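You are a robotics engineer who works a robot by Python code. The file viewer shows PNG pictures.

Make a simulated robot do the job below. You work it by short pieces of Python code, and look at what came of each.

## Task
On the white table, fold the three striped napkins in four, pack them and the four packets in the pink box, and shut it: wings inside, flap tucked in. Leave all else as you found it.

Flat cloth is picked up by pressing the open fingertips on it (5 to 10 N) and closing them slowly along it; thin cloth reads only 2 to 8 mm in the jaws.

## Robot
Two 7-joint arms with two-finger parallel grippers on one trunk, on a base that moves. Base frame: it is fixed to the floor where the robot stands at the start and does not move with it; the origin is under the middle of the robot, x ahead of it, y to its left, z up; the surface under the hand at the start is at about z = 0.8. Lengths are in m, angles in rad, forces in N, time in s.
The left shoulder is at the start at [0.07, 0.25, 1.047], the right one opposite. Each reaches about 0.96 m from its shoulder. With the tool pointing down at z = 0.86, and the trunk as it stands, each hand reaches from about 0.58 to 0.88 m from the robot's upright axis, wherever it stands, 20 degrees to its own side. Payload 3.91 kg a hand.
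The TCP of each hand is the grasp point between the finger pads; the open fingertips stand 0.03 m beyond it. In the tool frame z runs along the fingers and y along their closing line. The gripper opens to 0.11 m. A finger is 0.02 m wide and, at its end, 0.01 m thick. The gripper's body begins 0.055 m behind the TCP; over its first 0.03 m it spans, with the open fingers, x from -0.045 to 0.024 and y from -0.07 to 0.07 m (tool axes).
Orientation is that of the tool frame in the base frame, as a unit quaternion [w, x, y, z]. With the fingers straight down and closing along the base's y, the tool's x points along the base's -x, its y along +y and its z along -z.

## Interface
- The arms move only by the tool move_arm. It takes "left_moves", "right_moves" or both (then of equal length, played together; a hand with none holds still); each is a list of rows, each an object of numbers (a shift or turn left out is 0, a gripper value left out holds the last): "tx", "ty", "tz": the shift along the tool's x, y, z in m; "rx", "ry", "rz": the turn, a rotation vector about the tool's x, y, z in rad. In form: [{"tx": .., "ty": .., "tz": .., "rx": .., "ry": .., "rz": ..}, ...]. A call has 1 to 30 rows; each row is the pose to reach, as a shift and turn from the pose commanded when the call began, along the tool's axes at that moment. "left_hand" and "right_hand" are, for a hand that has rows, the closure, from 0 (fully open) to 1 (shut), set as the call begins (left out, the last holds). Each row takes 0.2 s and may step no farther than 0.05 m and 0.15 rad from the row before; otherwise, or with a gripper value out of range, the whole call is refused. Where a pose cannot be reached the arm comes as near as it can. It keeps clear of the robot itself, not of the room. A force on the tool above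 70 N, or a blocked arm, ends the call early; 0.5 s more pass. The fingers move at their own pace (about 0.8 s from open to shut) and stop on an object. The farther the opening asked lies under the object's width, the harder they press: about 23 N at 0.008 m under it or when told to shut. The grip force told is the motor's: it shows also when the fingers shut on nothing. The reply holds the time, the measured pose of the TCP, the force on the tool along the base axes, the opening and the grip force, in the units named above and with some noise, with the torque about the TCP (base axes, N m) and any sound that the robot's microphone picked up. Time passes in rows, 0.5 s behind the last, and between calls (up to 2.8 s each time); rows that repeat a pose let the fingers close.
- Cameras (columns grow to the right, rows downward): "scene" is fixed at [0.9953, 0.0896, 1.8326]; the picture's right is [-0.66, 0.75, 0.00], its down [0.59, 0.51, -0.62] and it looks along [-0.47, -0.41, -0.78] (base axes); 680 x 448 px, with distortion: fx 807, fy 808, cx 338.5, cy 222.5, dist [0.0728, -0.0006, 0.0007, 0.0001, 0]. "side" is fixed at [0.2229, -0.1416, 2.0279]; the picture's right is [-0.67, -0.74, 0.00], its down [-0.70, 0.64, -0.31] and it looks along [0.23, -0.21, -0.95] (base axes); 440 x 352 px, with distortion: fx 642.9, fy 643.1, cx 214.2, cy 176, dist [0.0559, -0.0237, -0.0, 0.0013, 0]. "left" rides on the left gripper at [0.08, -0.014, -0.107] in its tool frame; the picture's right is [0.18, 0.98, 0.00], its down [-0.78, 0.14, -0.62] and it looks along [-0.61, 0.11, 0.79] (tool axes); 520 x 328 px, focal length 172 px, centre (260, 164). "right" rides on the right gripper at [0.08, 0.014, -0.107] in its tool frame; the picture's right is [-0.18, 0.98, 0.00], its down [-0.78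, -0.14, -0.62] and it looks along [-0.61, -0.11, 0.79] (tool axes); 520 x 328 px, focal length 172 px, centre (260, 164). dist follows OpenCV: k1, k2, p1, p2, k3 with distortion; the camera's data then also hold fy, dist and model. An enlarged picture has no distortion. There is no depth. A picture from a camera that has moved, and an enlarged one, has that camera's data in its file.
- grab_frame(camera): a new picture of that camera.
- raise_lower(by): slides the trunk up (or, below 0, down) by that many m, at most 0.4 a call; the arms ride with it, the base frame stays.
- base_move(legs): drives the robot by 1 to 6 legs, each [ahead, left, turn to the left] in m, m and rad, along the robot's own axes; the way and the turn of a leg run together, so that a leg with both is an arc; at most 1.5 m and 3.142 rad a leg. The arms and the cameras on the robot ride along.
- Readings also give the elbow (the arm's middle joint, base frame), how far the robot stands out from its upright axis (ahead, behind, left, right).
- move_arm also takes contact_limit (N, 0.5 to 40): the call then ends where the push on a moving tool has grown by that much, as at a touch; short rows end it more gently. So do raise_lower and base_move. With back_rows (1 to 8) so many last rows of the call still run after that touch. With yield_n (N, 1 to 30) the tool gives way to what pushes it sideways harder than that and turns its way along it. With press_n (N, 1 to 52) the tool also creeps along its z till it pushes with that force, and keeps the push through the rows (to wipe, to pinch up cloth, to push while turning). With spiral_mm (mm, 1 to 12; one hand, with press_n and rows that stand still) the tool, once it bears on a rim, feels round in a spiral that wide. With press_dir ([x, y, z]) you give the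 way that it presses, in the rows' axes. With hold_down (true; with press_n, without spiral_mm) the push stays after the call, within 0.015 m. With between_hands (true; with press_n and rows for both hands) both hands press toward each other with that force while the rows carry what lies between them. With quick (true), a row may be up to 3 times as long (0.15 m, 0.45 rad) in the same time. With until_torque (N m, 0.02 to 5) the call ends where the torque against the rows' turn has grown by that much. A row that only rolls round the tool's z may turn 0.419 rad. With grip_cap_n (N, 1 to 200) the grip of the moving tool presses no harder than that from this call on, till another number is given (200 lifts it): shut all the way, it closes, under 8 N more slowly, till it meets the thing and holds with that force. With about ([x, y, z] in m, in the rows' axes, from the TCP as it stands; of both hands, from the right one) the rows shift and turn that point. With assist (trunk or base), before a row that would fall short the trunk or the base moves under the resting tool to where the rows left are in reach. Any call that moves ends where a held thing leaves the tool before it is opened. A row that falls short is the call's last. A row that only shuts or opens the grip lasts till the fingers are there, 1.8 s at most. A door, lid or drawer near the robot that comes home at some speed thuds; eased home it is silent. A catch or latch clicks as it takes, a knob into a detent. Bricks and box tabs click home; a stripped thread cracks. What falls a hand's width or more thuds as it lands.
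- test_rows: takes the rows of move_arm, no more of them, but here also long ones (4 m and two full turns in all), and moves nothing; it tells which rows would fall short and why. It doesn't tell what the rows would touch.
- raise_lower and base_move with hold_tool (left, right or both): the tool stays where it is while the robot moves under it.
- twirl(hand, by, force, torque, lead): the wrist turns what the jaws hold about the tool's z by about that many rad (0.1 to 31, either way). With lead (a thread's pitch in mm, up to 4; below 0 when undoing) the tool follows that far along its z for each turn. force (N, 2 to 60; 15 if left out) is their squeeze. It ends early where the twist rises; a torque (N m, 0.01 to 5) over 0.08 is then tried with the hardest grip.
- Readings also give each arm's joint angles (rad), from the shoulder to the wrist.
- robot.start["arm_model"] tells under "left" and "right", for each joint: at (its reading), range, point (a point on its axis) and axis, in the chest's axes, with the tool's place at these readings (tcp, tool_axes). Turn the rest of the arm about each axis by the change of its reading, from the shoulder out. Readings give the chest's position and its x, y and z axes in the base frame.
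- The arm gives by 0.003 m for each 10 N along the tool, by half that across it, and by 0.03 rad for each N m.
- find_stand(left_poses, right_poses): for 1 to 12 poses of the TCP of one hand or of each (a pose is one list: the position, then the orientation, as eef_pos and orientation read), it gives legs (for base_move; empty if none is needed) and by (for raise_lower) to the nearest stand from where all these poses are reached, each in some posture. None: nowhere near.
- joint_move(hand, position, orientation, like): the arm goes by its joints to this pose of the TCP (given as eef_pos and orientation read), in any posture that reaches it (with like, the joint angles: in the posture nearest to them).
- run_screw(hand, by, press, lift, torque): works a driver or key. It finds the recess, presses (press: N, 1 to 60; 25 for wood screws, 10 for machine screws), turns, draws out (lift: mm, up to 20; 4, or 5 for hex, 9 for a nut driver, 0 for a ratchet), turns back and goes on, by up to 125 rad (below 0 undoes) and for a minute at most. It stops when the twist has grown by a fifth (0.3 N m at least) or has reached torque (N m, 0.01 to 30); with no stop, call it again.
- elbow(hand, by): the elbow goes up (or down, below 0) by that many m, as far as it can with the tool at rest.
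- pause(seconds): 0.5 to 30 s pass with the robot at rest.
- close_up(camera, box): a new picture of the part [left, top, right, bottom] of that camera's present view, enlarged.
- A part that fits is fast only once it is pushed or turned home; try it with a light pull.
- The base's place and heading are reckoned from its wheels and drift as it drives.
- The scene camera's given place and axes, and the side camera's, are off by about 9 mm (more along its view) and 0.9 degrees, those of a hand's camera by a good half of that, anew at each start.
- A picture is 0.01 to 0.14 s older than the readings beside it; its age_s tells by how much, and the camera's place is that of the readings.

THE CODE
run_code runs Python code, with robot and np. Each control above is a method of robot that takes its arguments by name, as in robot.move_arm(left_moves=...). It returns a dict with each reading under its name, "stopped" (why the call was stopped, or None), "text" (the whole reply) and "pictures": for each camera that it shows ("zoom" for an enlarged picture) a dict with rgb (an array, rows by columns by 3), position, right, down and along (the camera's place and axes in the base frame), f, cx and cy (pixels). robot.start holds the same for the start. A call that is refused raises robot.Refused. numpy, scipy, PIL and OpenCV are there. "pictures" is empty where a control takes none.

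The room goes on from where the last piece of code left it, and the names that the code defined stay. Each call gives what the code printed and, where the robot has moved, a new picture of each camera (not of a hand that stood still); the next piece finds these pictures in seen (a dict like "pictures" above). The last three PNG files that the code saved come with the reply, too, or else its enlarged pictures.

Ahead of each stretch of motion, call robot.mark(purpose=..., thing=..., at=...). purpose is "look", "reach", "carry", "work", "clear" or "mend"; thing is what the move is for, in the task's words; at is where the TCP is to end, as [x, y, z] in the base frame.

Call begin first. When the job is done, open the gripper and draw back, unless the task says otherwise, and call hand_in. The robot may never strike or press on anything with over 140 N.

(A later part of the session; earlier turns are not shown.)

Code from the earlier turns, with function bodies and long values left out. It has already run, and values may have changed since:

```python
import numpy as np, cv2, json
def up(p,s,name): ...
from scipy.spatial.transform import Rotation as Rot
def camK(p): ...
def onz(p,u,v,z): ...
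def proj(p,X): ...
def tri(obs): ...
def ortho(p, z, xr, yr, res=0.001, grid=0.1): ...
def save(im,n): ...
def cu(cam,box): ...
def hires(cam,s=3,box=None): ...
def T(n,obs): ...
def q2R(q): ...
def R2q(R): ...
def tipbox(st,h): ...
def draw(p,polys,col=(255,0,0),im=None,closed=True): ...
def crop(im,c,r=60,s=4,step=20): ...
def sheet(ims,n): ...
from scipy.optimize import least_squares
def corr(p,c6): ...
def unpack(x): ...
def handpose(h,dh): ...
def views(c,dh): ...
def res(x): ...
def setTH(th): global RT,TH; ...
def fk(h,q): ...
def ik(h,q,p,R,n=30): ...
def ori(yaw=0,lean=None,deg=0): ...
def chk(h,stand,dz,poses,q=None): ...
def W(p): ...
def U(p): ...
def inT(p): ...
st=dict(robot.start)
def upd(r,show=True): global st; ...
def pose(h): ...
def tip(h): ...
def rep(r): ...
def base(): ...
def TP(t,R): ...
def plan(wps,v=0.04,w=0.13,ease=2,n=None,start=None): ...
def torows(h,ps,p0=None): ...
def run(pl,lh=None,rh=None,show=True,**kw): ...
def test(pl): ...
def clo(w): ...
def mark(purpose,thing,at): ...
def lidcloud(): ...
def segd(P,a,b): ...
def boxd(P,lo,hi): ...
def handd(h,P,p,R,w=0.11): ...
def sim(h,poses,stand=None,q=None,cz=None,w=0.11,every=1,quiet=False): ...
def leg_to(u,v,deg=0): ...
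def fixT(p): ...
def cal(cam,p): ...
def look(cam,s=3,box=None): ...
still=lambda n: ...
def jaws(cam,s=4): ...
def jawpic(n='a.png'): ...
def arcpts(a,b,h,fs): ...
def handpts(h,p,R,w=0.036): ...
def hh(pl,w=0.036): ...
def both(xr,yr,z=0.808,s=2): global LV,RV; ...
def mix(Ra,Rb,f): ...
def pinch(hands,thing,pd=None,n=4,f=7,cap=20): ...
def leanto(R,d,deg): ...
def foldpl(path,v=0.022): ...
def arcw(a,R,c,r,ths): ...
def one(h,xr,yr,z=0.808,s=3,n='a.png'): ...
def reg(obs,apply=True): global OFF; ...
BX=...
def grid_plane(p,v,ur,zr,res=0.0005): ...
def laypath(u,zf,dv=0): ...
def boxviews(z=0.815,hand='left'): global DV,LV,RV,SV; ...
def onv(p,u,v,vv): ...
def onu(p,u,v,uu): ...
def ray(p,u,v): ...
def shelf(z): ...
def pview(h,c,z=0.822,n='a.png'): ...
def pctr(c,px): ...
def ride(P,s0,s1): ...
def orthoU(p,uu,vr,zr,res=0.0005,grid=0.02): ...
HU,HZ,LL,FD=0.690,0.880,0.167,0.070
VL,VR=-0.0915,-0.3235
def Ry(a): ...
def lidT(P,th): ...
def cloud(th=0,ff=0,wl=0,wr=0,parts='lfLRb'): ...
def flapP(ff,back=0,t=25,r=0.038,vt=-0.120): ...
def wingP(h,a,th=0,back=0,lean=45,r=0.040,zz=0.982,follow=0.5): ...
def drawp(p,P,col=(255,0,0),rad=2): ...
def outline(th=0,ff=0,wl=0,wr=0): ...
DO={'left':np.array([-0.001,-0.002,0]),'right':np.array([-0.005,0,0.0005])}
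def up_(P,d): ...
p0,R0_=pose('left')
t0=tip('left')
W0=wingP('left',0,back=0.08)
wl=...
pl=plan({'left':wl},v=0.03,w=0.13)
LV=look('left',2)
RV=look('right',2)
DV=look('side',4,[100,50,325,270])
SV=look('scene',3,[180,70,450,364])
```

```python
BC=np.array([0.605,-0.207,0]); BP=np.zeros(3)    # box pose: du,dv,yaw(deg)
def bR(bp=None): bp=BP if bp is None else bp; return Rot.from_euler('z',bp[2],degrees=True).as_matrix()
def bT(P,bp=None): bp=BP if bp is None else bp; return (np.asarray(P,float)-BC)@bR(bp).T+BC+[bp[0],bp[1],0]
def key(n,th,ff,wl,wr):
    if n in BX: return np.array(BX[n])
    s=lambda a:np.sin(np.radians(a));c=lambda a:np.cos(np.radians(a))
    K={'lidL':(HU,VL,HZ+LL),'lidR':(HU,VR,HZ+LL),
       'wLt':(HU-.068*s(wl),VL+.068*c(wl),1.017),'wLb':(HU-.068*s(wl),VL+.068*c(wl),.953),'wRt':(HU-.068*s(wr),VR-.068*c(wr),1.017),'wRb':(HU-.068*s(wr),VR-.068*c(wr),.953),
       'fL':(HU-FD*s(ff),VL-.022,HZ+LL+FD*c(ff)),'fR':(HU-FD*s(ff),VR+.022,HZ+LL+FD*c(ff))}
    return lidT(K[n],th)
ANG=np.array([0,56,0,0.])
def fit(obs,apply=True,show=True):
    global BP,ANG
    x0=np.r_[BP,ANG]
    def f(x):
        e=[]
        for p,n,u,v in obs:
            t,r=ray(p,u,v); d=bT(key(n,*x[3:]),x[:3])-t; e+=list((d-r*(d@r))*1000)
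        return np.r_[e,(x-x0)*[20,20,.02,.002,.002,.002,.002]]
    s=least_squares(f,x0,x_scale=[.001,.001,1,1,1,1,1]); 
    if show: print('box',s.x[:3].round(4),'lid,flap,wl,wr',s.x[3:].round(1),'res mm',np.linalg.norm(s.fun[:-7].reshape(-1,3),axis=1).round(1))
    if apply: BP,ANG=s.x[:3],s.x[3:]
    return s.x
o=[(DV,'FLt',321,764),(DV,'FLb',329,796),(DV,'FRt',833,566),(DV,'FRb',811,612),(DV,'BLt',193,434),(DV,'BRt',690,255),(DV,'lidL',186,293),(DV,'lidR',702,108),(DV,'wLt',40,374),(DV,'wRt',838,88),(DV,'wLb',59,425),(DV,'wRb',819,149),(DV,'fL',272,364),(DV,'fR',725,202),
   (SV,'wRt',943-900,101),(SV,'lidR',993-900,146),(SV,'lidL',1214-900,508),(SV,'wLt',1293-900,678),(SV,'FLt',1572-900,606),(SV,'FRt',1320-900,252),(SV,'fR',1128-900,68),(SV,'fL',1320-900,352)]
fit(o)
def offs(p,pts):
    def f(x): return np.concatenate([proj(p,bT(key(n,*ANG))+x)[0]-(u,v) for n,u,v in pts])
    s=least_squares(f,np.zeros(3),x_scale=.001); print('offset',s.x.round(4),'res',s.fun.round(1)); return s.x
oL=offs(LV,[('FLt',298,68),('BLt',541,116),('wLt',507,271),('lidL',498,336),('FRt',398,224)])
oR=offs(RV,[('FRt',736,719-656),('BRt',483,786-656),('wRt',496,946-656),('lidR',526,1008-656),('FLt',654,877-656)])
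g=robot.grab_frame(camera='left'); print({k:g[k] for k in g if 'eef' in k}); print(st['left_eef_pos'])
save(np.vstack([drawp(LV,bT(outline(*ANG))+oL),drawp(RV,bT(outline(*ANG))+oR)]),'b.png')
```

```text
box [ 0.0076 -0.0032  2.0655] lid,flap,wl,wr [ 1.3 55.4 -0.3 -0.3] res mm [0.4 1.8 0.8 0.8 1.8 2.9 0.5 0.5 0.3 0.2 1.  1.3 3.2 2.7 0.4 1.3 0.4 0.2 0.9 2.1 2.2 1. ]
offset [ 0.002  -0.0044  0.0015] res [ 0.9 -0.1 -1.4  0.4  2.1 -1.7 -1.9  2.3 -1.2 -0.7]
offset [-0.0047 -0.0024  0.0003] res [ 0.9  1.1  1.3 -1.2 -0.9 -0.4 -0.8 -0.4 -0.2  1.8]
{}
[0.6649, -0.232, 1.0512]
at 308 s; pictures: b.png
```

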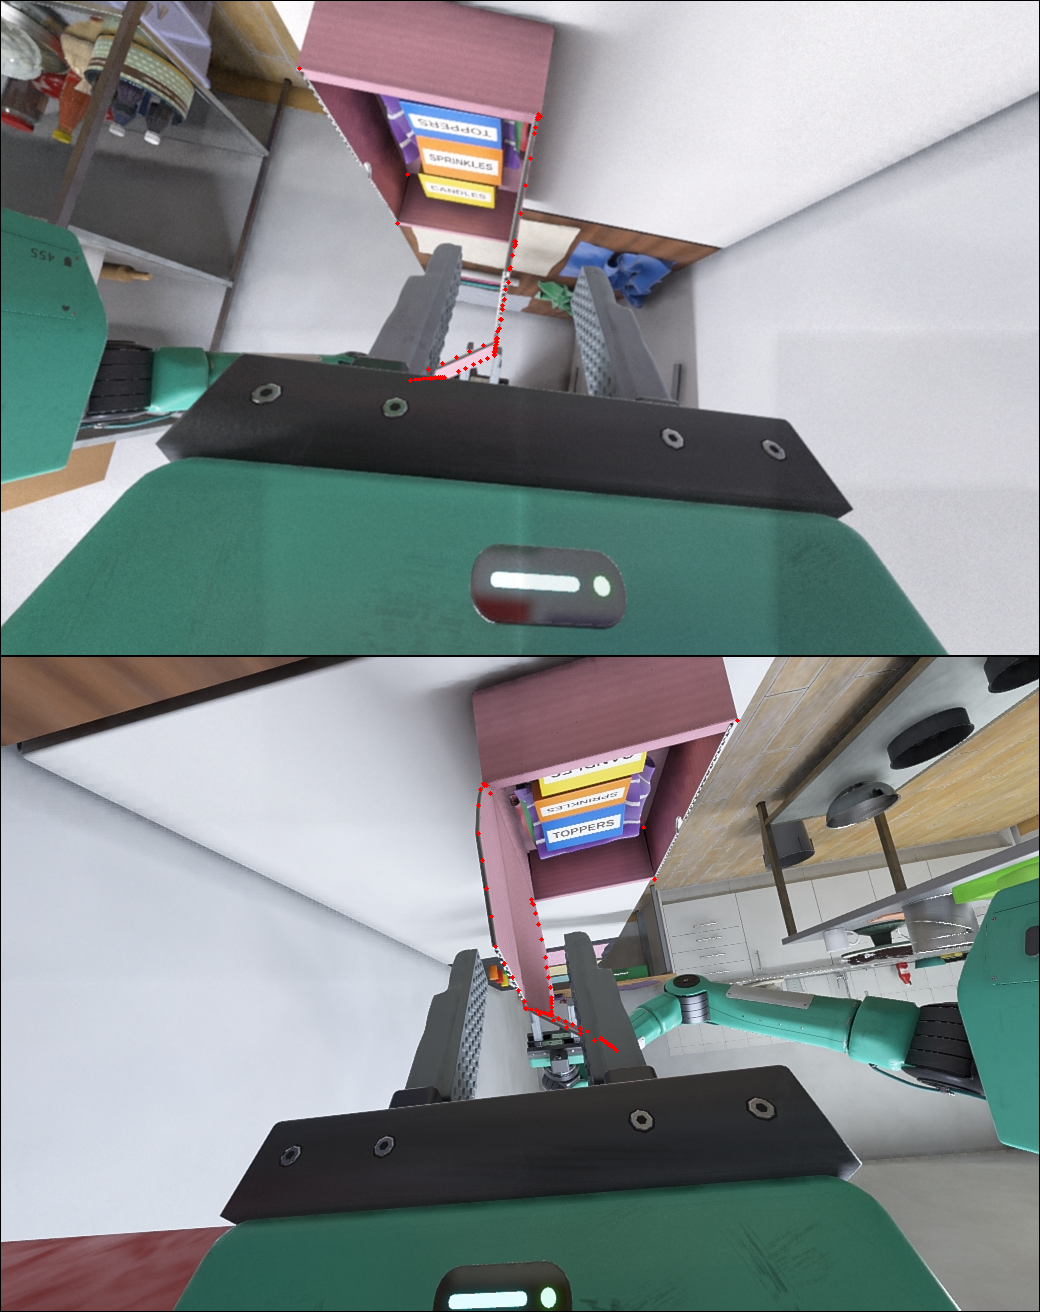

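```python
print(st['chest position'],st['trunk travel left (down, up)'])
g=robot.grab_frame(camera='left'); print(g.keys()); print(g['text'][:600]); print(g['pictures']['left']['position'],seen['left']['position'] if 'left' in seen else None)
print(W0[0]+.03*W0[1][:,2],W0[1][:,2])
```

```text
[-0.0338, -0.2168, 1.1752] [-0.61, 0.33]
dict_keys(['stopped', 'text', 'taken', 'pictures'])
taken
[ 0.7013 -0.1046  1.0734] [ 0.7013 -0.1046  1.0734]
[0.689  0.0031 1.0386] [ 0.     -0.7071 -0.7071]
at 308 s; pictures: none, as the robot has not moved
```

```python
DO={'left':oL.copy(),'right':oR.copy()}
CMD={h:pose(h) for h in('left','right')}
def run2(pl,lh=None,rh=None,show=True,**kw):
    args={h+'_moves':torows(h,pl[h],CMD[h]) for h in pl}
    if lh is not None: args['left_hand']=float(lh)
    if rh is not None: args['right_hand']=float(rh)
    r=upd(robot.move_arm(**args,**kw),show)
    for h in pl:
        CMD[h]=pose(h) if r['stopped'] else pl[h][-1]
        p,R=pose(h); print(h,'meas-cmd mm',((p-CMD[h][0])*1000).round(1),'deg',np.degrees(Rot.from_matrix(R@CMD[h][1].T).as_rotvec()).round(1))
    return r
def plan2(w,**k): return plan(w,start={h:CMD[h] for h in w},**k)
def wingP(h,a,th=0,back=0,lean=38,r=0.040,zz=0.970):
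    sg=1 if h=='left' else -1; v0=VL if sg>0 else VR; d=np.array([-np.sin(np.radians(a)),sg*np.cos(np.radians(a)),0])
    R=bR()@Ry(th)@leanto(ori(sg*(a-90)),d,lean)
    return TP(bT(lidT(np.array([HU,v0,zz])+r*d,th))-back*R[:,2]+DO[h],R)
TABLE=np.array([(u,v,0.803) for u in np.linspace(0.467,0.6,10) for v in np.linspace(-0.7,0.3,80)])
seq=[(a,1.3) for a in range(0,97,16)]+[(97,t) for t in (10,20,30,40,45)]
H2=('left','right'); P2={h:[wingP(h,a,t) for a,t in seq] for h in H2}
print('hands',hh(P2,0.004))
for h in H2:
    print(h,'flap',[round(handd(h,bT(cloud(t,55,parts='lf'))+DO[h],*wingP(h,a,t),0.004).min(),3) for a,t in seq])
    print(h,'box ',[round(handd(h,np.vstack([bT(cloud(parts='b')),TABLE])+DO[h],*wingP(h,a,t),0.004).min(),3) for a,t in seq])
    OBST=np.vstack([shelf(1.16),TABLE]); sim(h,P2[h],w=0.004,every=2)
test(P2)
```

```text
hands [0.294 0.284 0.269 0.217 0.164 0.116 0.061 0.056 0.056 0.056 0.056 0.056]
left flap [np.float64(0.032), np.float64(0.032), np.float64(0.032), np.float64(0.028), np.float64(0.017), np.float64(0.012), np.float64(0.008), np.float64(0.008), np.float64(0.008), np.float64(0.008), np.float64(0.008), np.float64(0.008)]
left box  [np.float64(0.09), np.float64(0.087), np.float64(0.084), np.float64(0.082), np.float64(0.082), np.float64(0.082), np.float64(0.082), np.float64(0.073), np.float64(0.061), np.float64(0.047), np.float64(0.031), np.float64(0.016)]
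l [ 0.692 -0.056  0.972] err 0.000 arm 0.173 hand 0.178 [ 1.03  0.68 -0.82  1.55  1.62 -1.47 -0.84] elb [0.39 0.27 1.02]
l [ 0.671 -0.063  0.971] err 0.000 arm 0.179 hand 0.170 [ 0.95  0.78 -0.83  1.88  1.27 -1.27 -0.1 ] elb [0.36 0.3  1.01]
l [ 0.657 -0.08   0.971] err 0.000 arm 0.158 hand 0.167 [ 0.94  0.7  -0.89  2.07  0.8  -1.46  0.65] elb [0.37 0.28 1.  ]
l [ 0.654 -0.102  0.971] err 0.000 arm 0.125 hand 0.167 [ 0.98  0.47 -0.98  2.03  0.47 -1.86  1.19] elb [0.42 0.2  0.98]
l [ 0.627 -0.103  0.953] err 0.000 arm 0.113 hand 0.127 [ 0.87  0.53 -1.15  2.19  0.05 -1.76  1.33] elb [0.38 0.22 0.95]
l [ 0.607 -0.104  0.925] err 0.000 arm 0.113 hand 0.043 [ 0.76  0.58 -1.37  2.19 -0.49 -1.63  1.51] elb [0.35 0.24 0.93]
l [ 0.604 -0.104  0.917] err 0.000 arm 0.114 hand 0.022 [ 0.74  0.59 -1.41  2.16 -0.63 -1.61  1.57] elb [0.34 0.24 0.92]
right flap [np.float64(0.032), np.float64(0.032), np.float64(0.032), np.float64(0.028), np.float64(0.017), np.float64(0.012), np.float64(0.008), np.float64(0.008), np.float64(0.008), np.float64(0.008), np.float64(0.008), np.float64(0.008)]
right box  [np.float64(0.09), np.float64(0.087), np.float64(0.084), np.float64(0.082), np.float64(0.082), np.float64(0.082), np.float64(0.082), np.float64(0.073), np.float64(0.061), np.float64(0.047), np.float64(0.031), np.float64(0.016)]
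r [ 0.696 -0.366  0.97 ] err 0.000 arm 0.039 hand 0.035 [ 1.35  0.74 -1.32  1.48  1.93 -1.24 -0.98] elb [ 0.4  -0.72  1.12]
r [ 0.675 -0.361  0.97 ] err 0.000 arm 0.132 hand 0.093 [ 1.39  0.88 -1.43  1.83  1.54 -0.93 -0.15] elb [ 0.37 -0.76  1.13]
r [ 0.66  -0.345  0.969] err 0.000 arm 0.200 hand 0.148 [ 1.41  0.82 -1.48  2.04  0.98 -1.1   0.82] elb [ 0.38 -0.75  1.13]
r [ 0.655 -0.323  0.969] err 0.000 arm 0.229 hand 0.167 [ 1.4   0.6  -1.48  2.03  0.76 -1.56  1.47] elb [ 0.44 -0.68  1.12]
r [ 0.629 -0.324  0.951] err 0.000 arm 0.218 hand 0.126 [ 1.31  0.62 -1.63  2.19  0.27 -1.6   1.69] elb [ 0.43 -0.68  1.09]
r [ 0.609 -0.324  0.924] err 0.000 arm 0.134 hand 0.043 [ 1.19  0.6  -1.83  2.2  -0.3  -1.68  1.86] elb [ 0.42 -0.68  1.05]
r [ 0.605 -0.324  0.916] err 0.000 arm 0.114 hand 0.022 [ 1.16  0.59 -1.87  2.17 -0.43 -1.7   1.9 ] elb [ 0.41 -0.67  1.03]
12 rows; every row is in reach
at 308 s; pictures: scene, side
```

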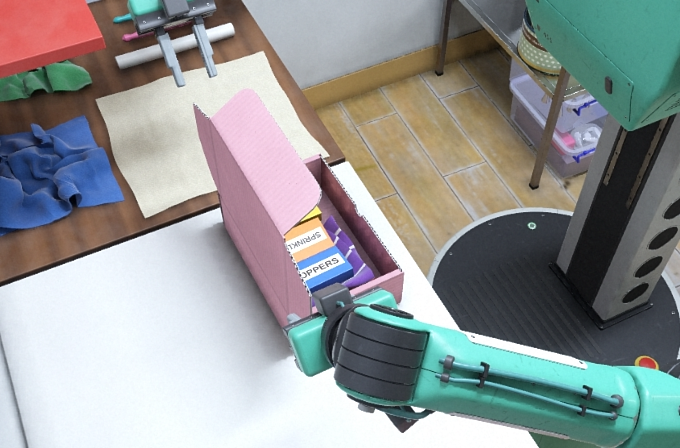

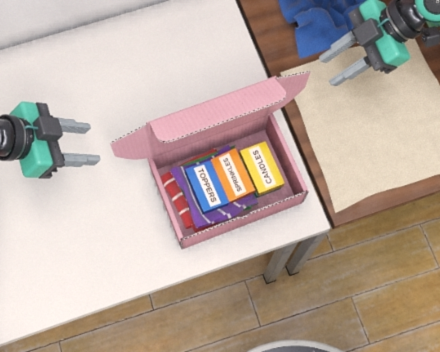

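```python
pl=plan2({h:[wingP(h,0,1.3,0.055,lean=40),wingP(h,0,1.3,0.025),wingP(h,0,1.3)] for h in H2},v=0.025)
mark('reach','wings of the pink box',wingP('left',0,1.3)[0])
r=run2(pl,lh=clo(0.03),rh=clo(0.03))
LV=look('left',2);RV=look('right',2); save(np.vstack([drawp(LV,bT(outline(*ANG))+DO['left']),drawp(RV,bT(outline(*ANG))+DO['right'])]),'b.png')
DV=look('side',4,[80,30,345,270]); save(DV['rgb'],'a.png')
```

```text
t=310.0 stopped: None [] {"left joints allow a turn about the tool's z of": [2.094, -3.84], "right joints allow a turn about the tool's z of": [4.363, -1.92]}
  L tip [ 0.6925 -0.0559  0.9706] z [ 0.04 -0.62 -0.79] F [ 0.9  1.3 -0.3] w 0.0296 g 0.0 elb [0.39 0.27 1.02] q [ 1.03  0.67 -0.8   1.55  1.61 -1.48 -0.84]
  R tip [ 0.6971 -0.3661  0.9701] z [-0.    0.62 -0.79] F [-0.3 -0.   0.1] w 0.0304 g 0.0 elb [ 0.4  -0.73  1.11] q [ 1.34  0.75 -1.29  1.49  1.91 -1.25 -0.98]
left meas-cmd mm [ 0.7  0.3 -0.9] deg [-0.1  0.   0.3]
right meas-cmd mm [ 0.6 -0.1 -0.2] deg [ 0.1 -0.4  0.3]
at 310 s; pictures: scene, right, left, side, b.png, a.png
```

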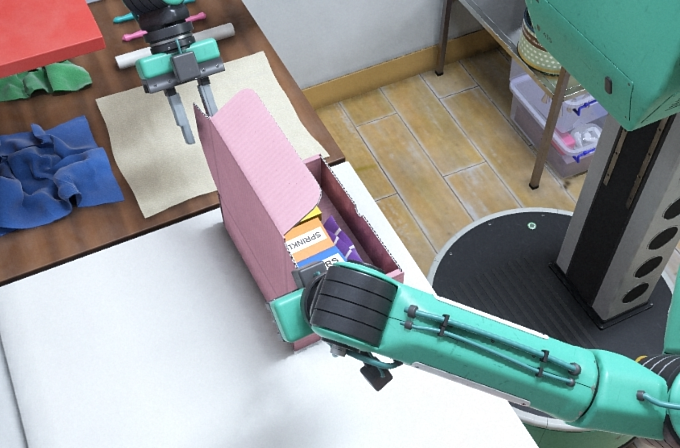

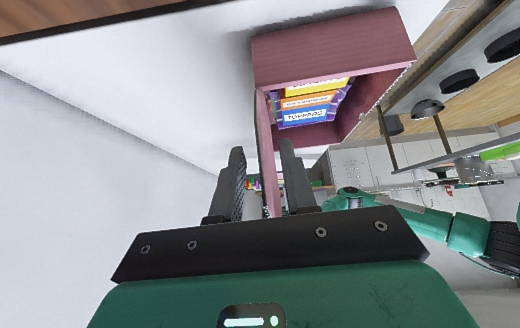

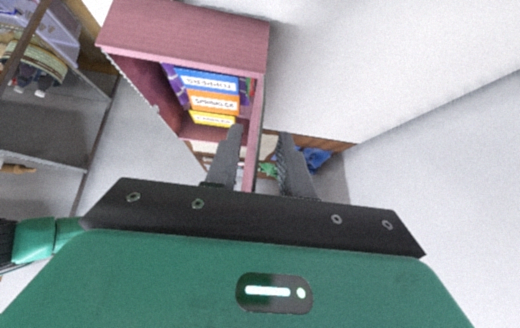

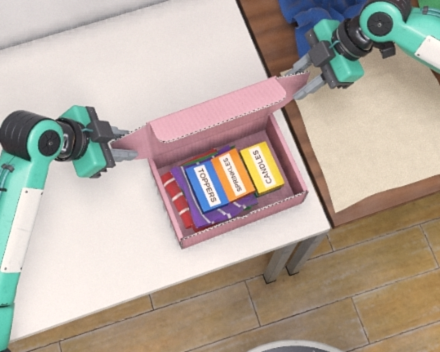

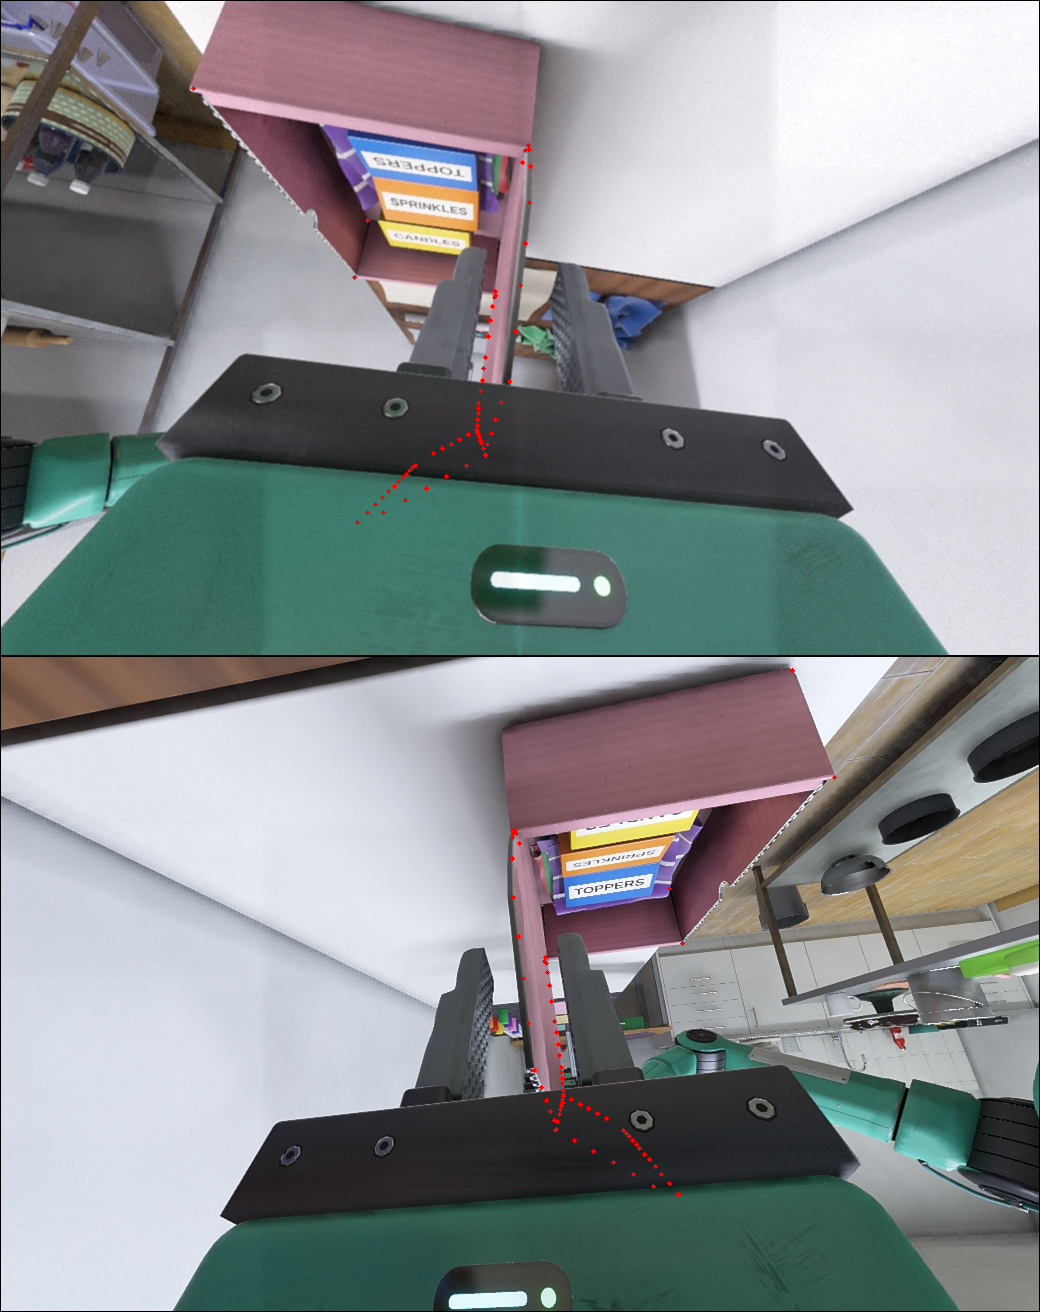

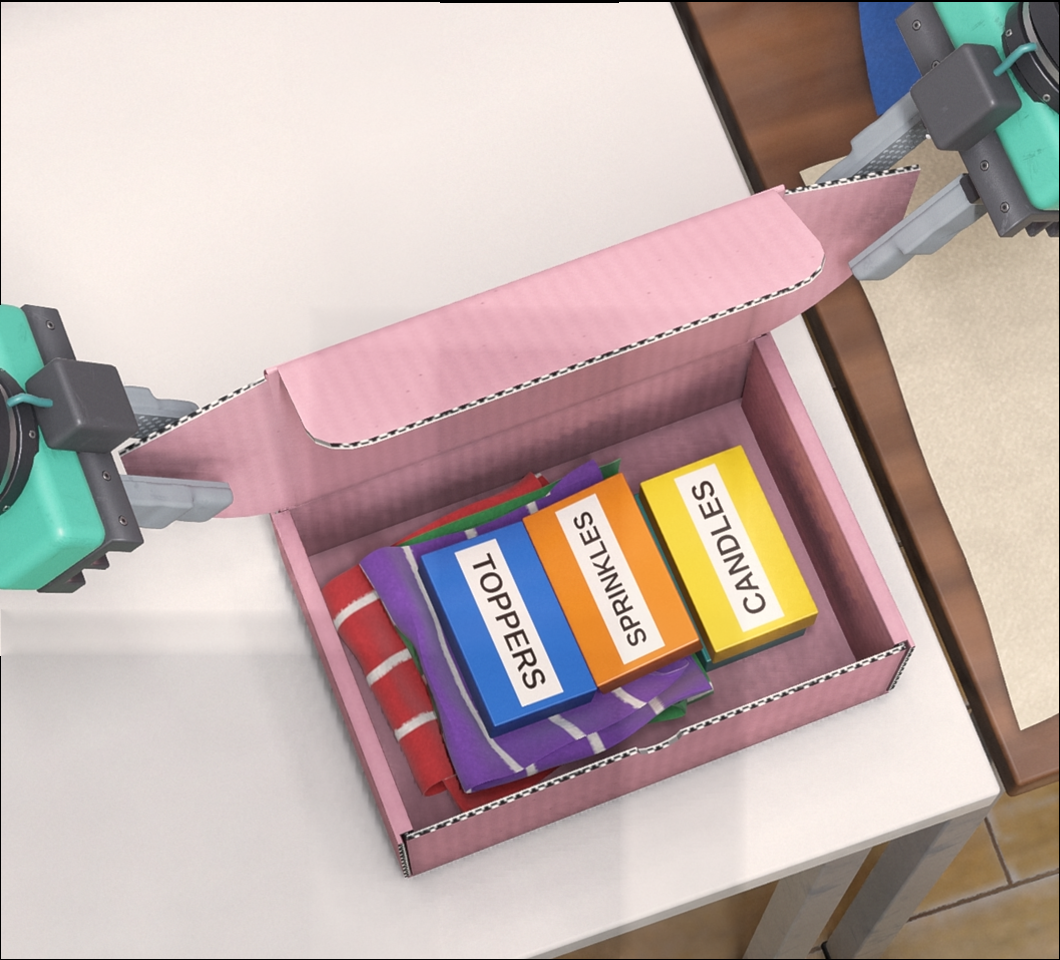

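```python
mark('work','wings of the pink box',wingP('left',96,1.3)[0])
r=upd(robot.move_arm(left_moves=still(3),right_moves=still(3),left_hand=float(clo(0.003)),right_hand=float(clo(0.003)),grip_cap_n=200))
pl=plan2({h:[wingP(h,a,1.3) for a in range(8,97,8)] for h in H2},v=0.03,w=0.11)
r=run2(pl)
def shot(ang=None,dots=True):
    global LV,RV,DV,SV
    LV=look('left',2);RV=look('right',2);DV=look('side',4,[100,50,325,270]); SV=look('scene',3,[180,70,450,364])
    if ang is None: ang=ANG
    O=bT(outline(*ang)); f=(lambda p,o:drawp(p,O+o)) if dots else (lambda p,o:p['rgb'])
    save(np.vstack([f(LV,DO['left']),f(RV,DO['right'])]),'b.png'); save(np.hstack([f(DV,0),f(SV,0)[:880]]),'a.png')
shot([1.3,55,94,94])
```

```text
t=311.1 stopped: None [] {'left_mean force': [1.12, 0.77, -0.34], 'right_mean force': [-0.55, 0.31, -0.05], "left joints allow a turn about the tool's z of": [2.094, -3.84], "right joints allow a turn about the tool's z of": [4.363, -1.92]}
  L tip [ 0.6923 -0.056   0.9706] z [ 0.04 -0.61 -0.79] F [ 1.1  1.4 -0.6] w 0.0032 g 0.0 elb [0.39 0.27 1.02] q [ 1.03  0.67 -0.8   1.55  1.61 -1.48 -0.84]
  R tip [ 0.6973 -0.3656  0.97  ] z [-0.    0.62 -0.79] F [-0.7  0.1  0. ] w 0.0032 g 0.9 elb [ 0.4  -0.72  1.11] q [ 1.34  0.75 -1.29  1.49  1.91 -1.25 -0.98]
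Traceback (most recent call last):
  File "code129", line 3, in <module>
    pl=plan2({h:[wingP(h,a,1.3) for a in range(8,97,8)] for h in H2},v=0.03,w=0.11)
TypeError: plan2() got multiple values for argument 'w'
at 311 s; pictures: scene, right, left, side
```

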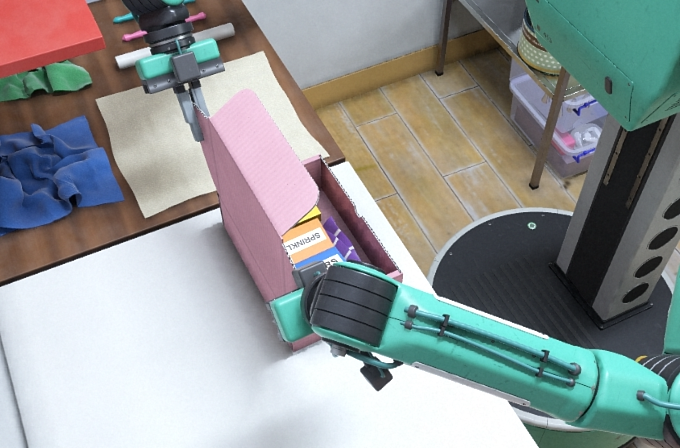

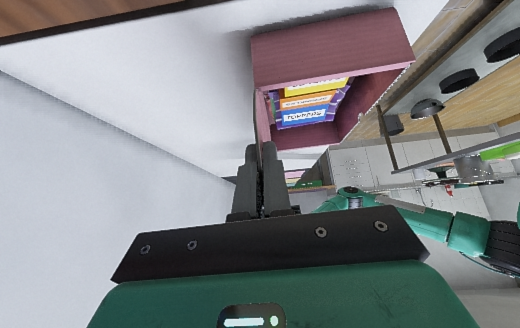

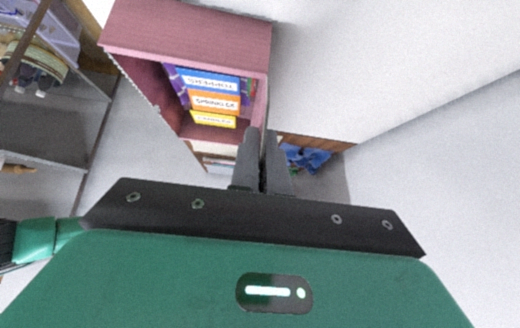

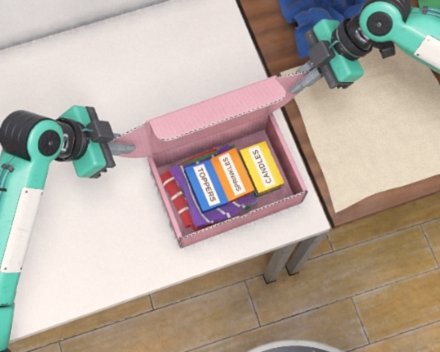

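```python
def plan2(wps,**k): return plan(wps,start={h:CMD[h] for h in wps},**k)
def shot(ang=None,dots=True):
    global LV,RV,DV,SV
    LV=look('left',2);RV=look('right',2);DV=look('side',4,[100,50,325,270]); SV=look('scene',3,[180,70,450,364])
    if ang is None: ang=ANG
    O=bT(outline(*ang)); f=(lambda p,o:drawp(p,O+o)) if dots else (lambda p,o:p['rgb'])
    save(np.vstack([f(LV,DO['left']),f(RV,DO['right'])]),'b.png'); save(np.hstack([f(DV,0),f(SV,0)[:880]]),'a.png')
shot()
```

```text
at 311 s; pictures: b.png, a.png
```

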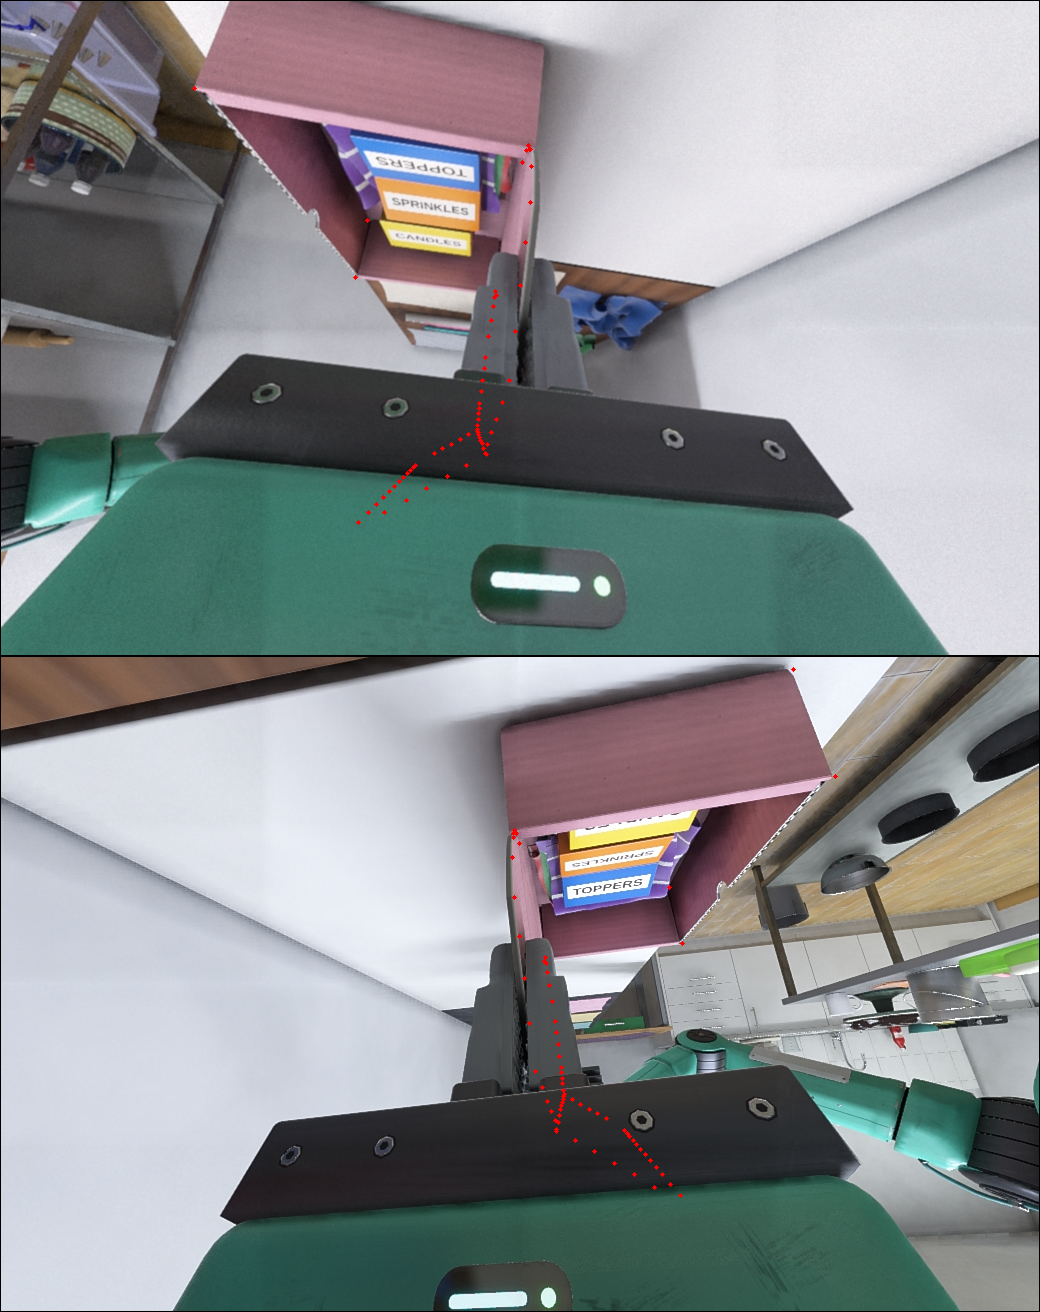

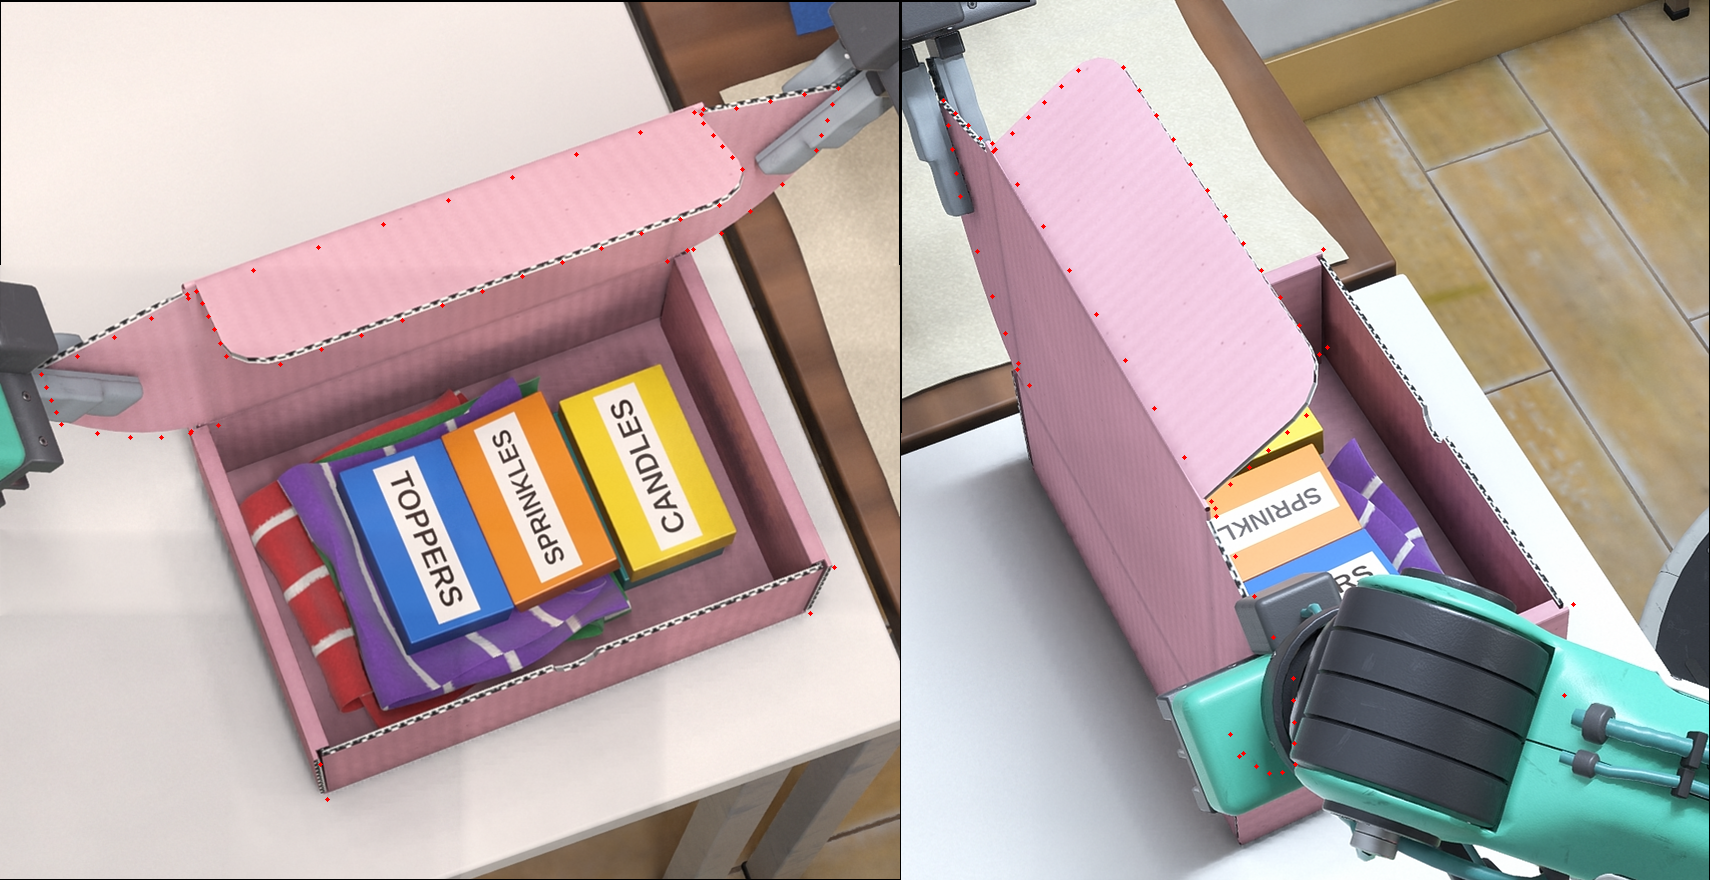

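```python
pl=plan2({h:[wingP(h,a,1.3) for a in range(8,97,8)] for h in H2},v=0.03,w=0.11)
r=run2(pl)
shot([1.3,55,94,94])
```

```text
t=315.0 stopped: None [] {"left joints allow a turn about the tool's z of": [5.061, -2.618], "right joints allow a turn about the tool's z of": [2.793, -5.061]}
  L tip [ 0.6538 -0.1007  0.9703] z [ 0.63  0.09 -0.77] F [0.9 4.5 1.2] w 0.0044 g 2.2 elb [0.41 0.19 0.98] q [ 0.96  0.45 -0.96  2.04  0.44 -1.87  1.18]
  R tip [ 0.6553 -0.3244  0.9698] z [ 0.64 -0.04 -0.77] F [ 0.5 -2.3  0.8] w 0.0036 g 1.6 elb [ 0.43 -0.68  1.11] q [ 1.37  0.6  -1.44  2.04  0.74 -1.58  1.45]
left meas-cmd mm [ 0.   1.  -0.4] deg [-0.1 -0.3  0.6]
right meas-cmd mm [ 0.1 -1.1  0.3] deg [ 0.1 -0.5  0. ]
at 315 s; pictures: scene, right, left, side, b.png, a.png
```

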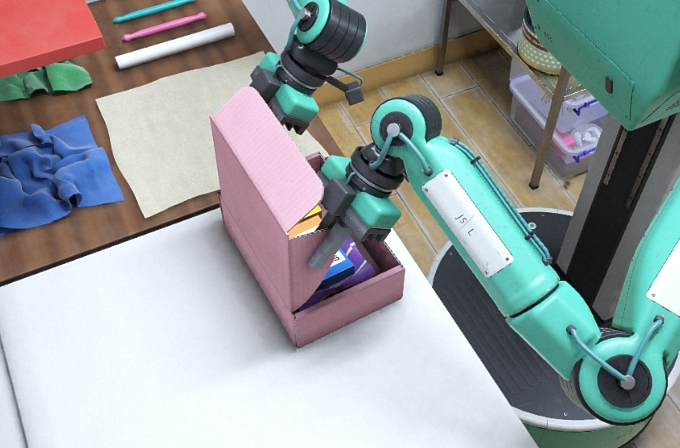

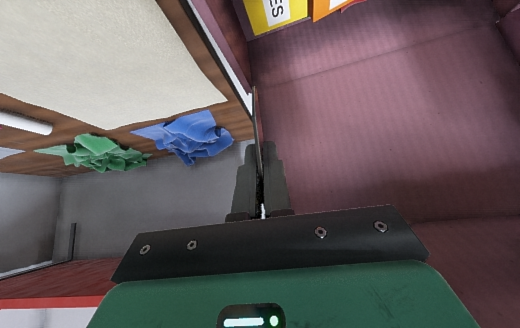

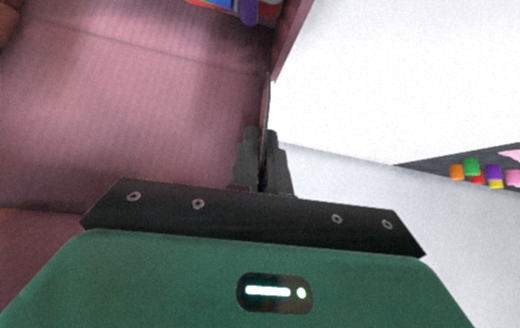

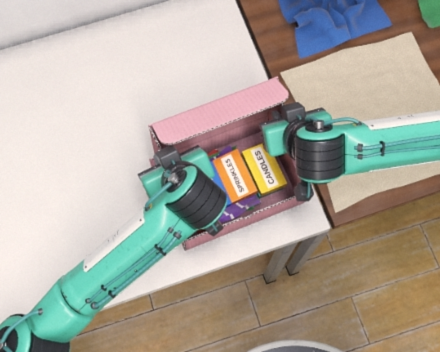

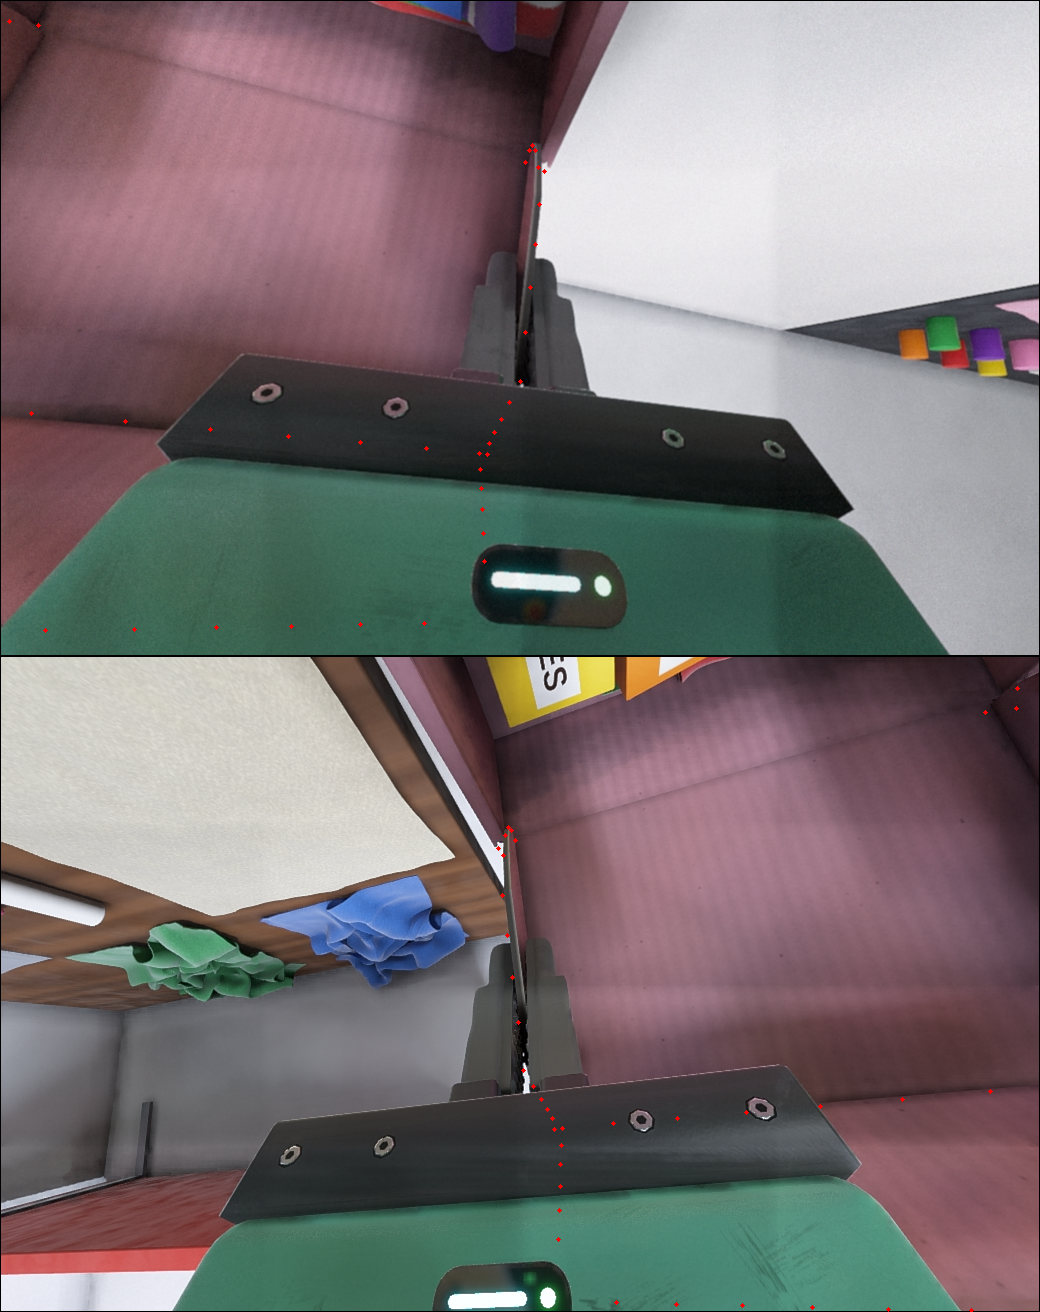

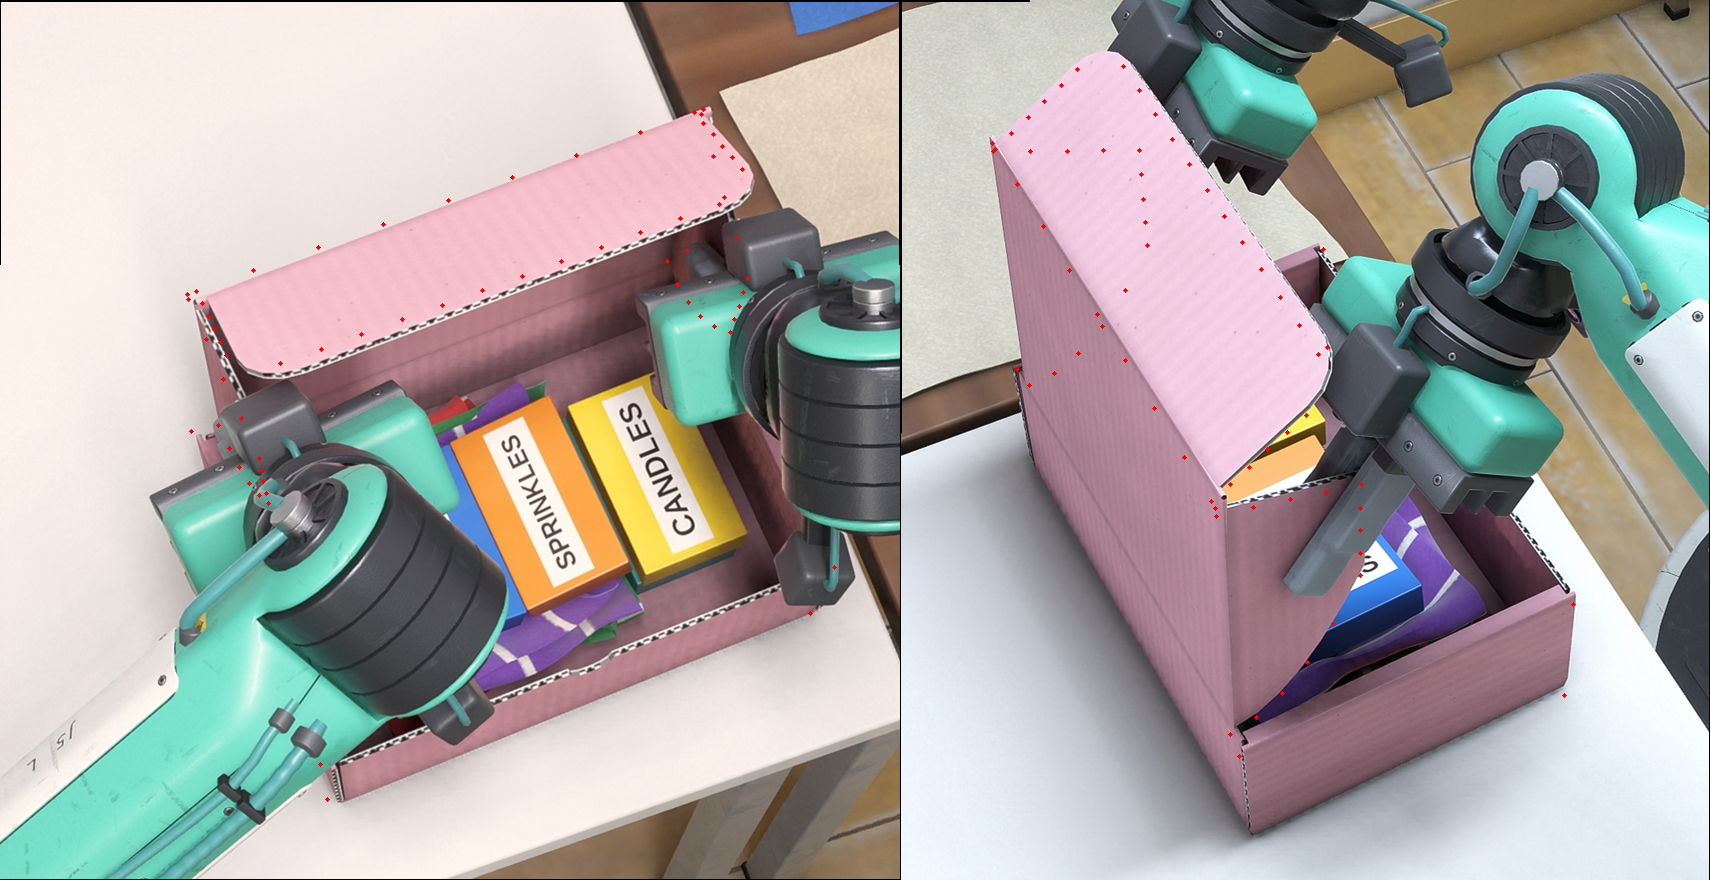

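```python
pl=plan2({h:[wingP(h,96,t) for t in (8,15,22,30,38,45)] for h in H2},v=0.02,w=0.08)
mark('work','lid of the pink box',wingP('left',96,45)[0])
r=run2(pl)
shot([45,55,94,94])
```

```text
t=318.7 stopped: None [] {"left joints allow a turn about the tool's z of": [5.585, -2.269], "right joints allow a turn about the tool's z of": [2.443, -5.585]}
  L tip [ 0.6037 -0.1037  0.9172] z [ 0.99  0.11 -0.12] F [0.2 3.6 1.3] w 0.004 g 0.9 elb [0.33 0.24 0.92] q [ 0.72  0.59 -1.39  2.16 -0.64 -1.58  1.54]
  R tip [ 0.6051 -0.3263  0.9174] z [ 0.99 -0.03 -0.12] F [ 1.1 -4.1  1.3] w 0.004 g 2.7 elb [ 0.4  -0.68  1.02] q [ 1.13  0.62 -1.83  2.18 -0.47 -1.67  1.86]
left meas-cmd mm [-0.  -0.2  0.1] deg [-0.2 -0.1  0.3]
right meas-cmd mm [-0.1 -1.2  1.4] deg [ 0.7 -0.5  0.1]
at 319 s; pictures: scene, right, left, side, b.png, a.png
```

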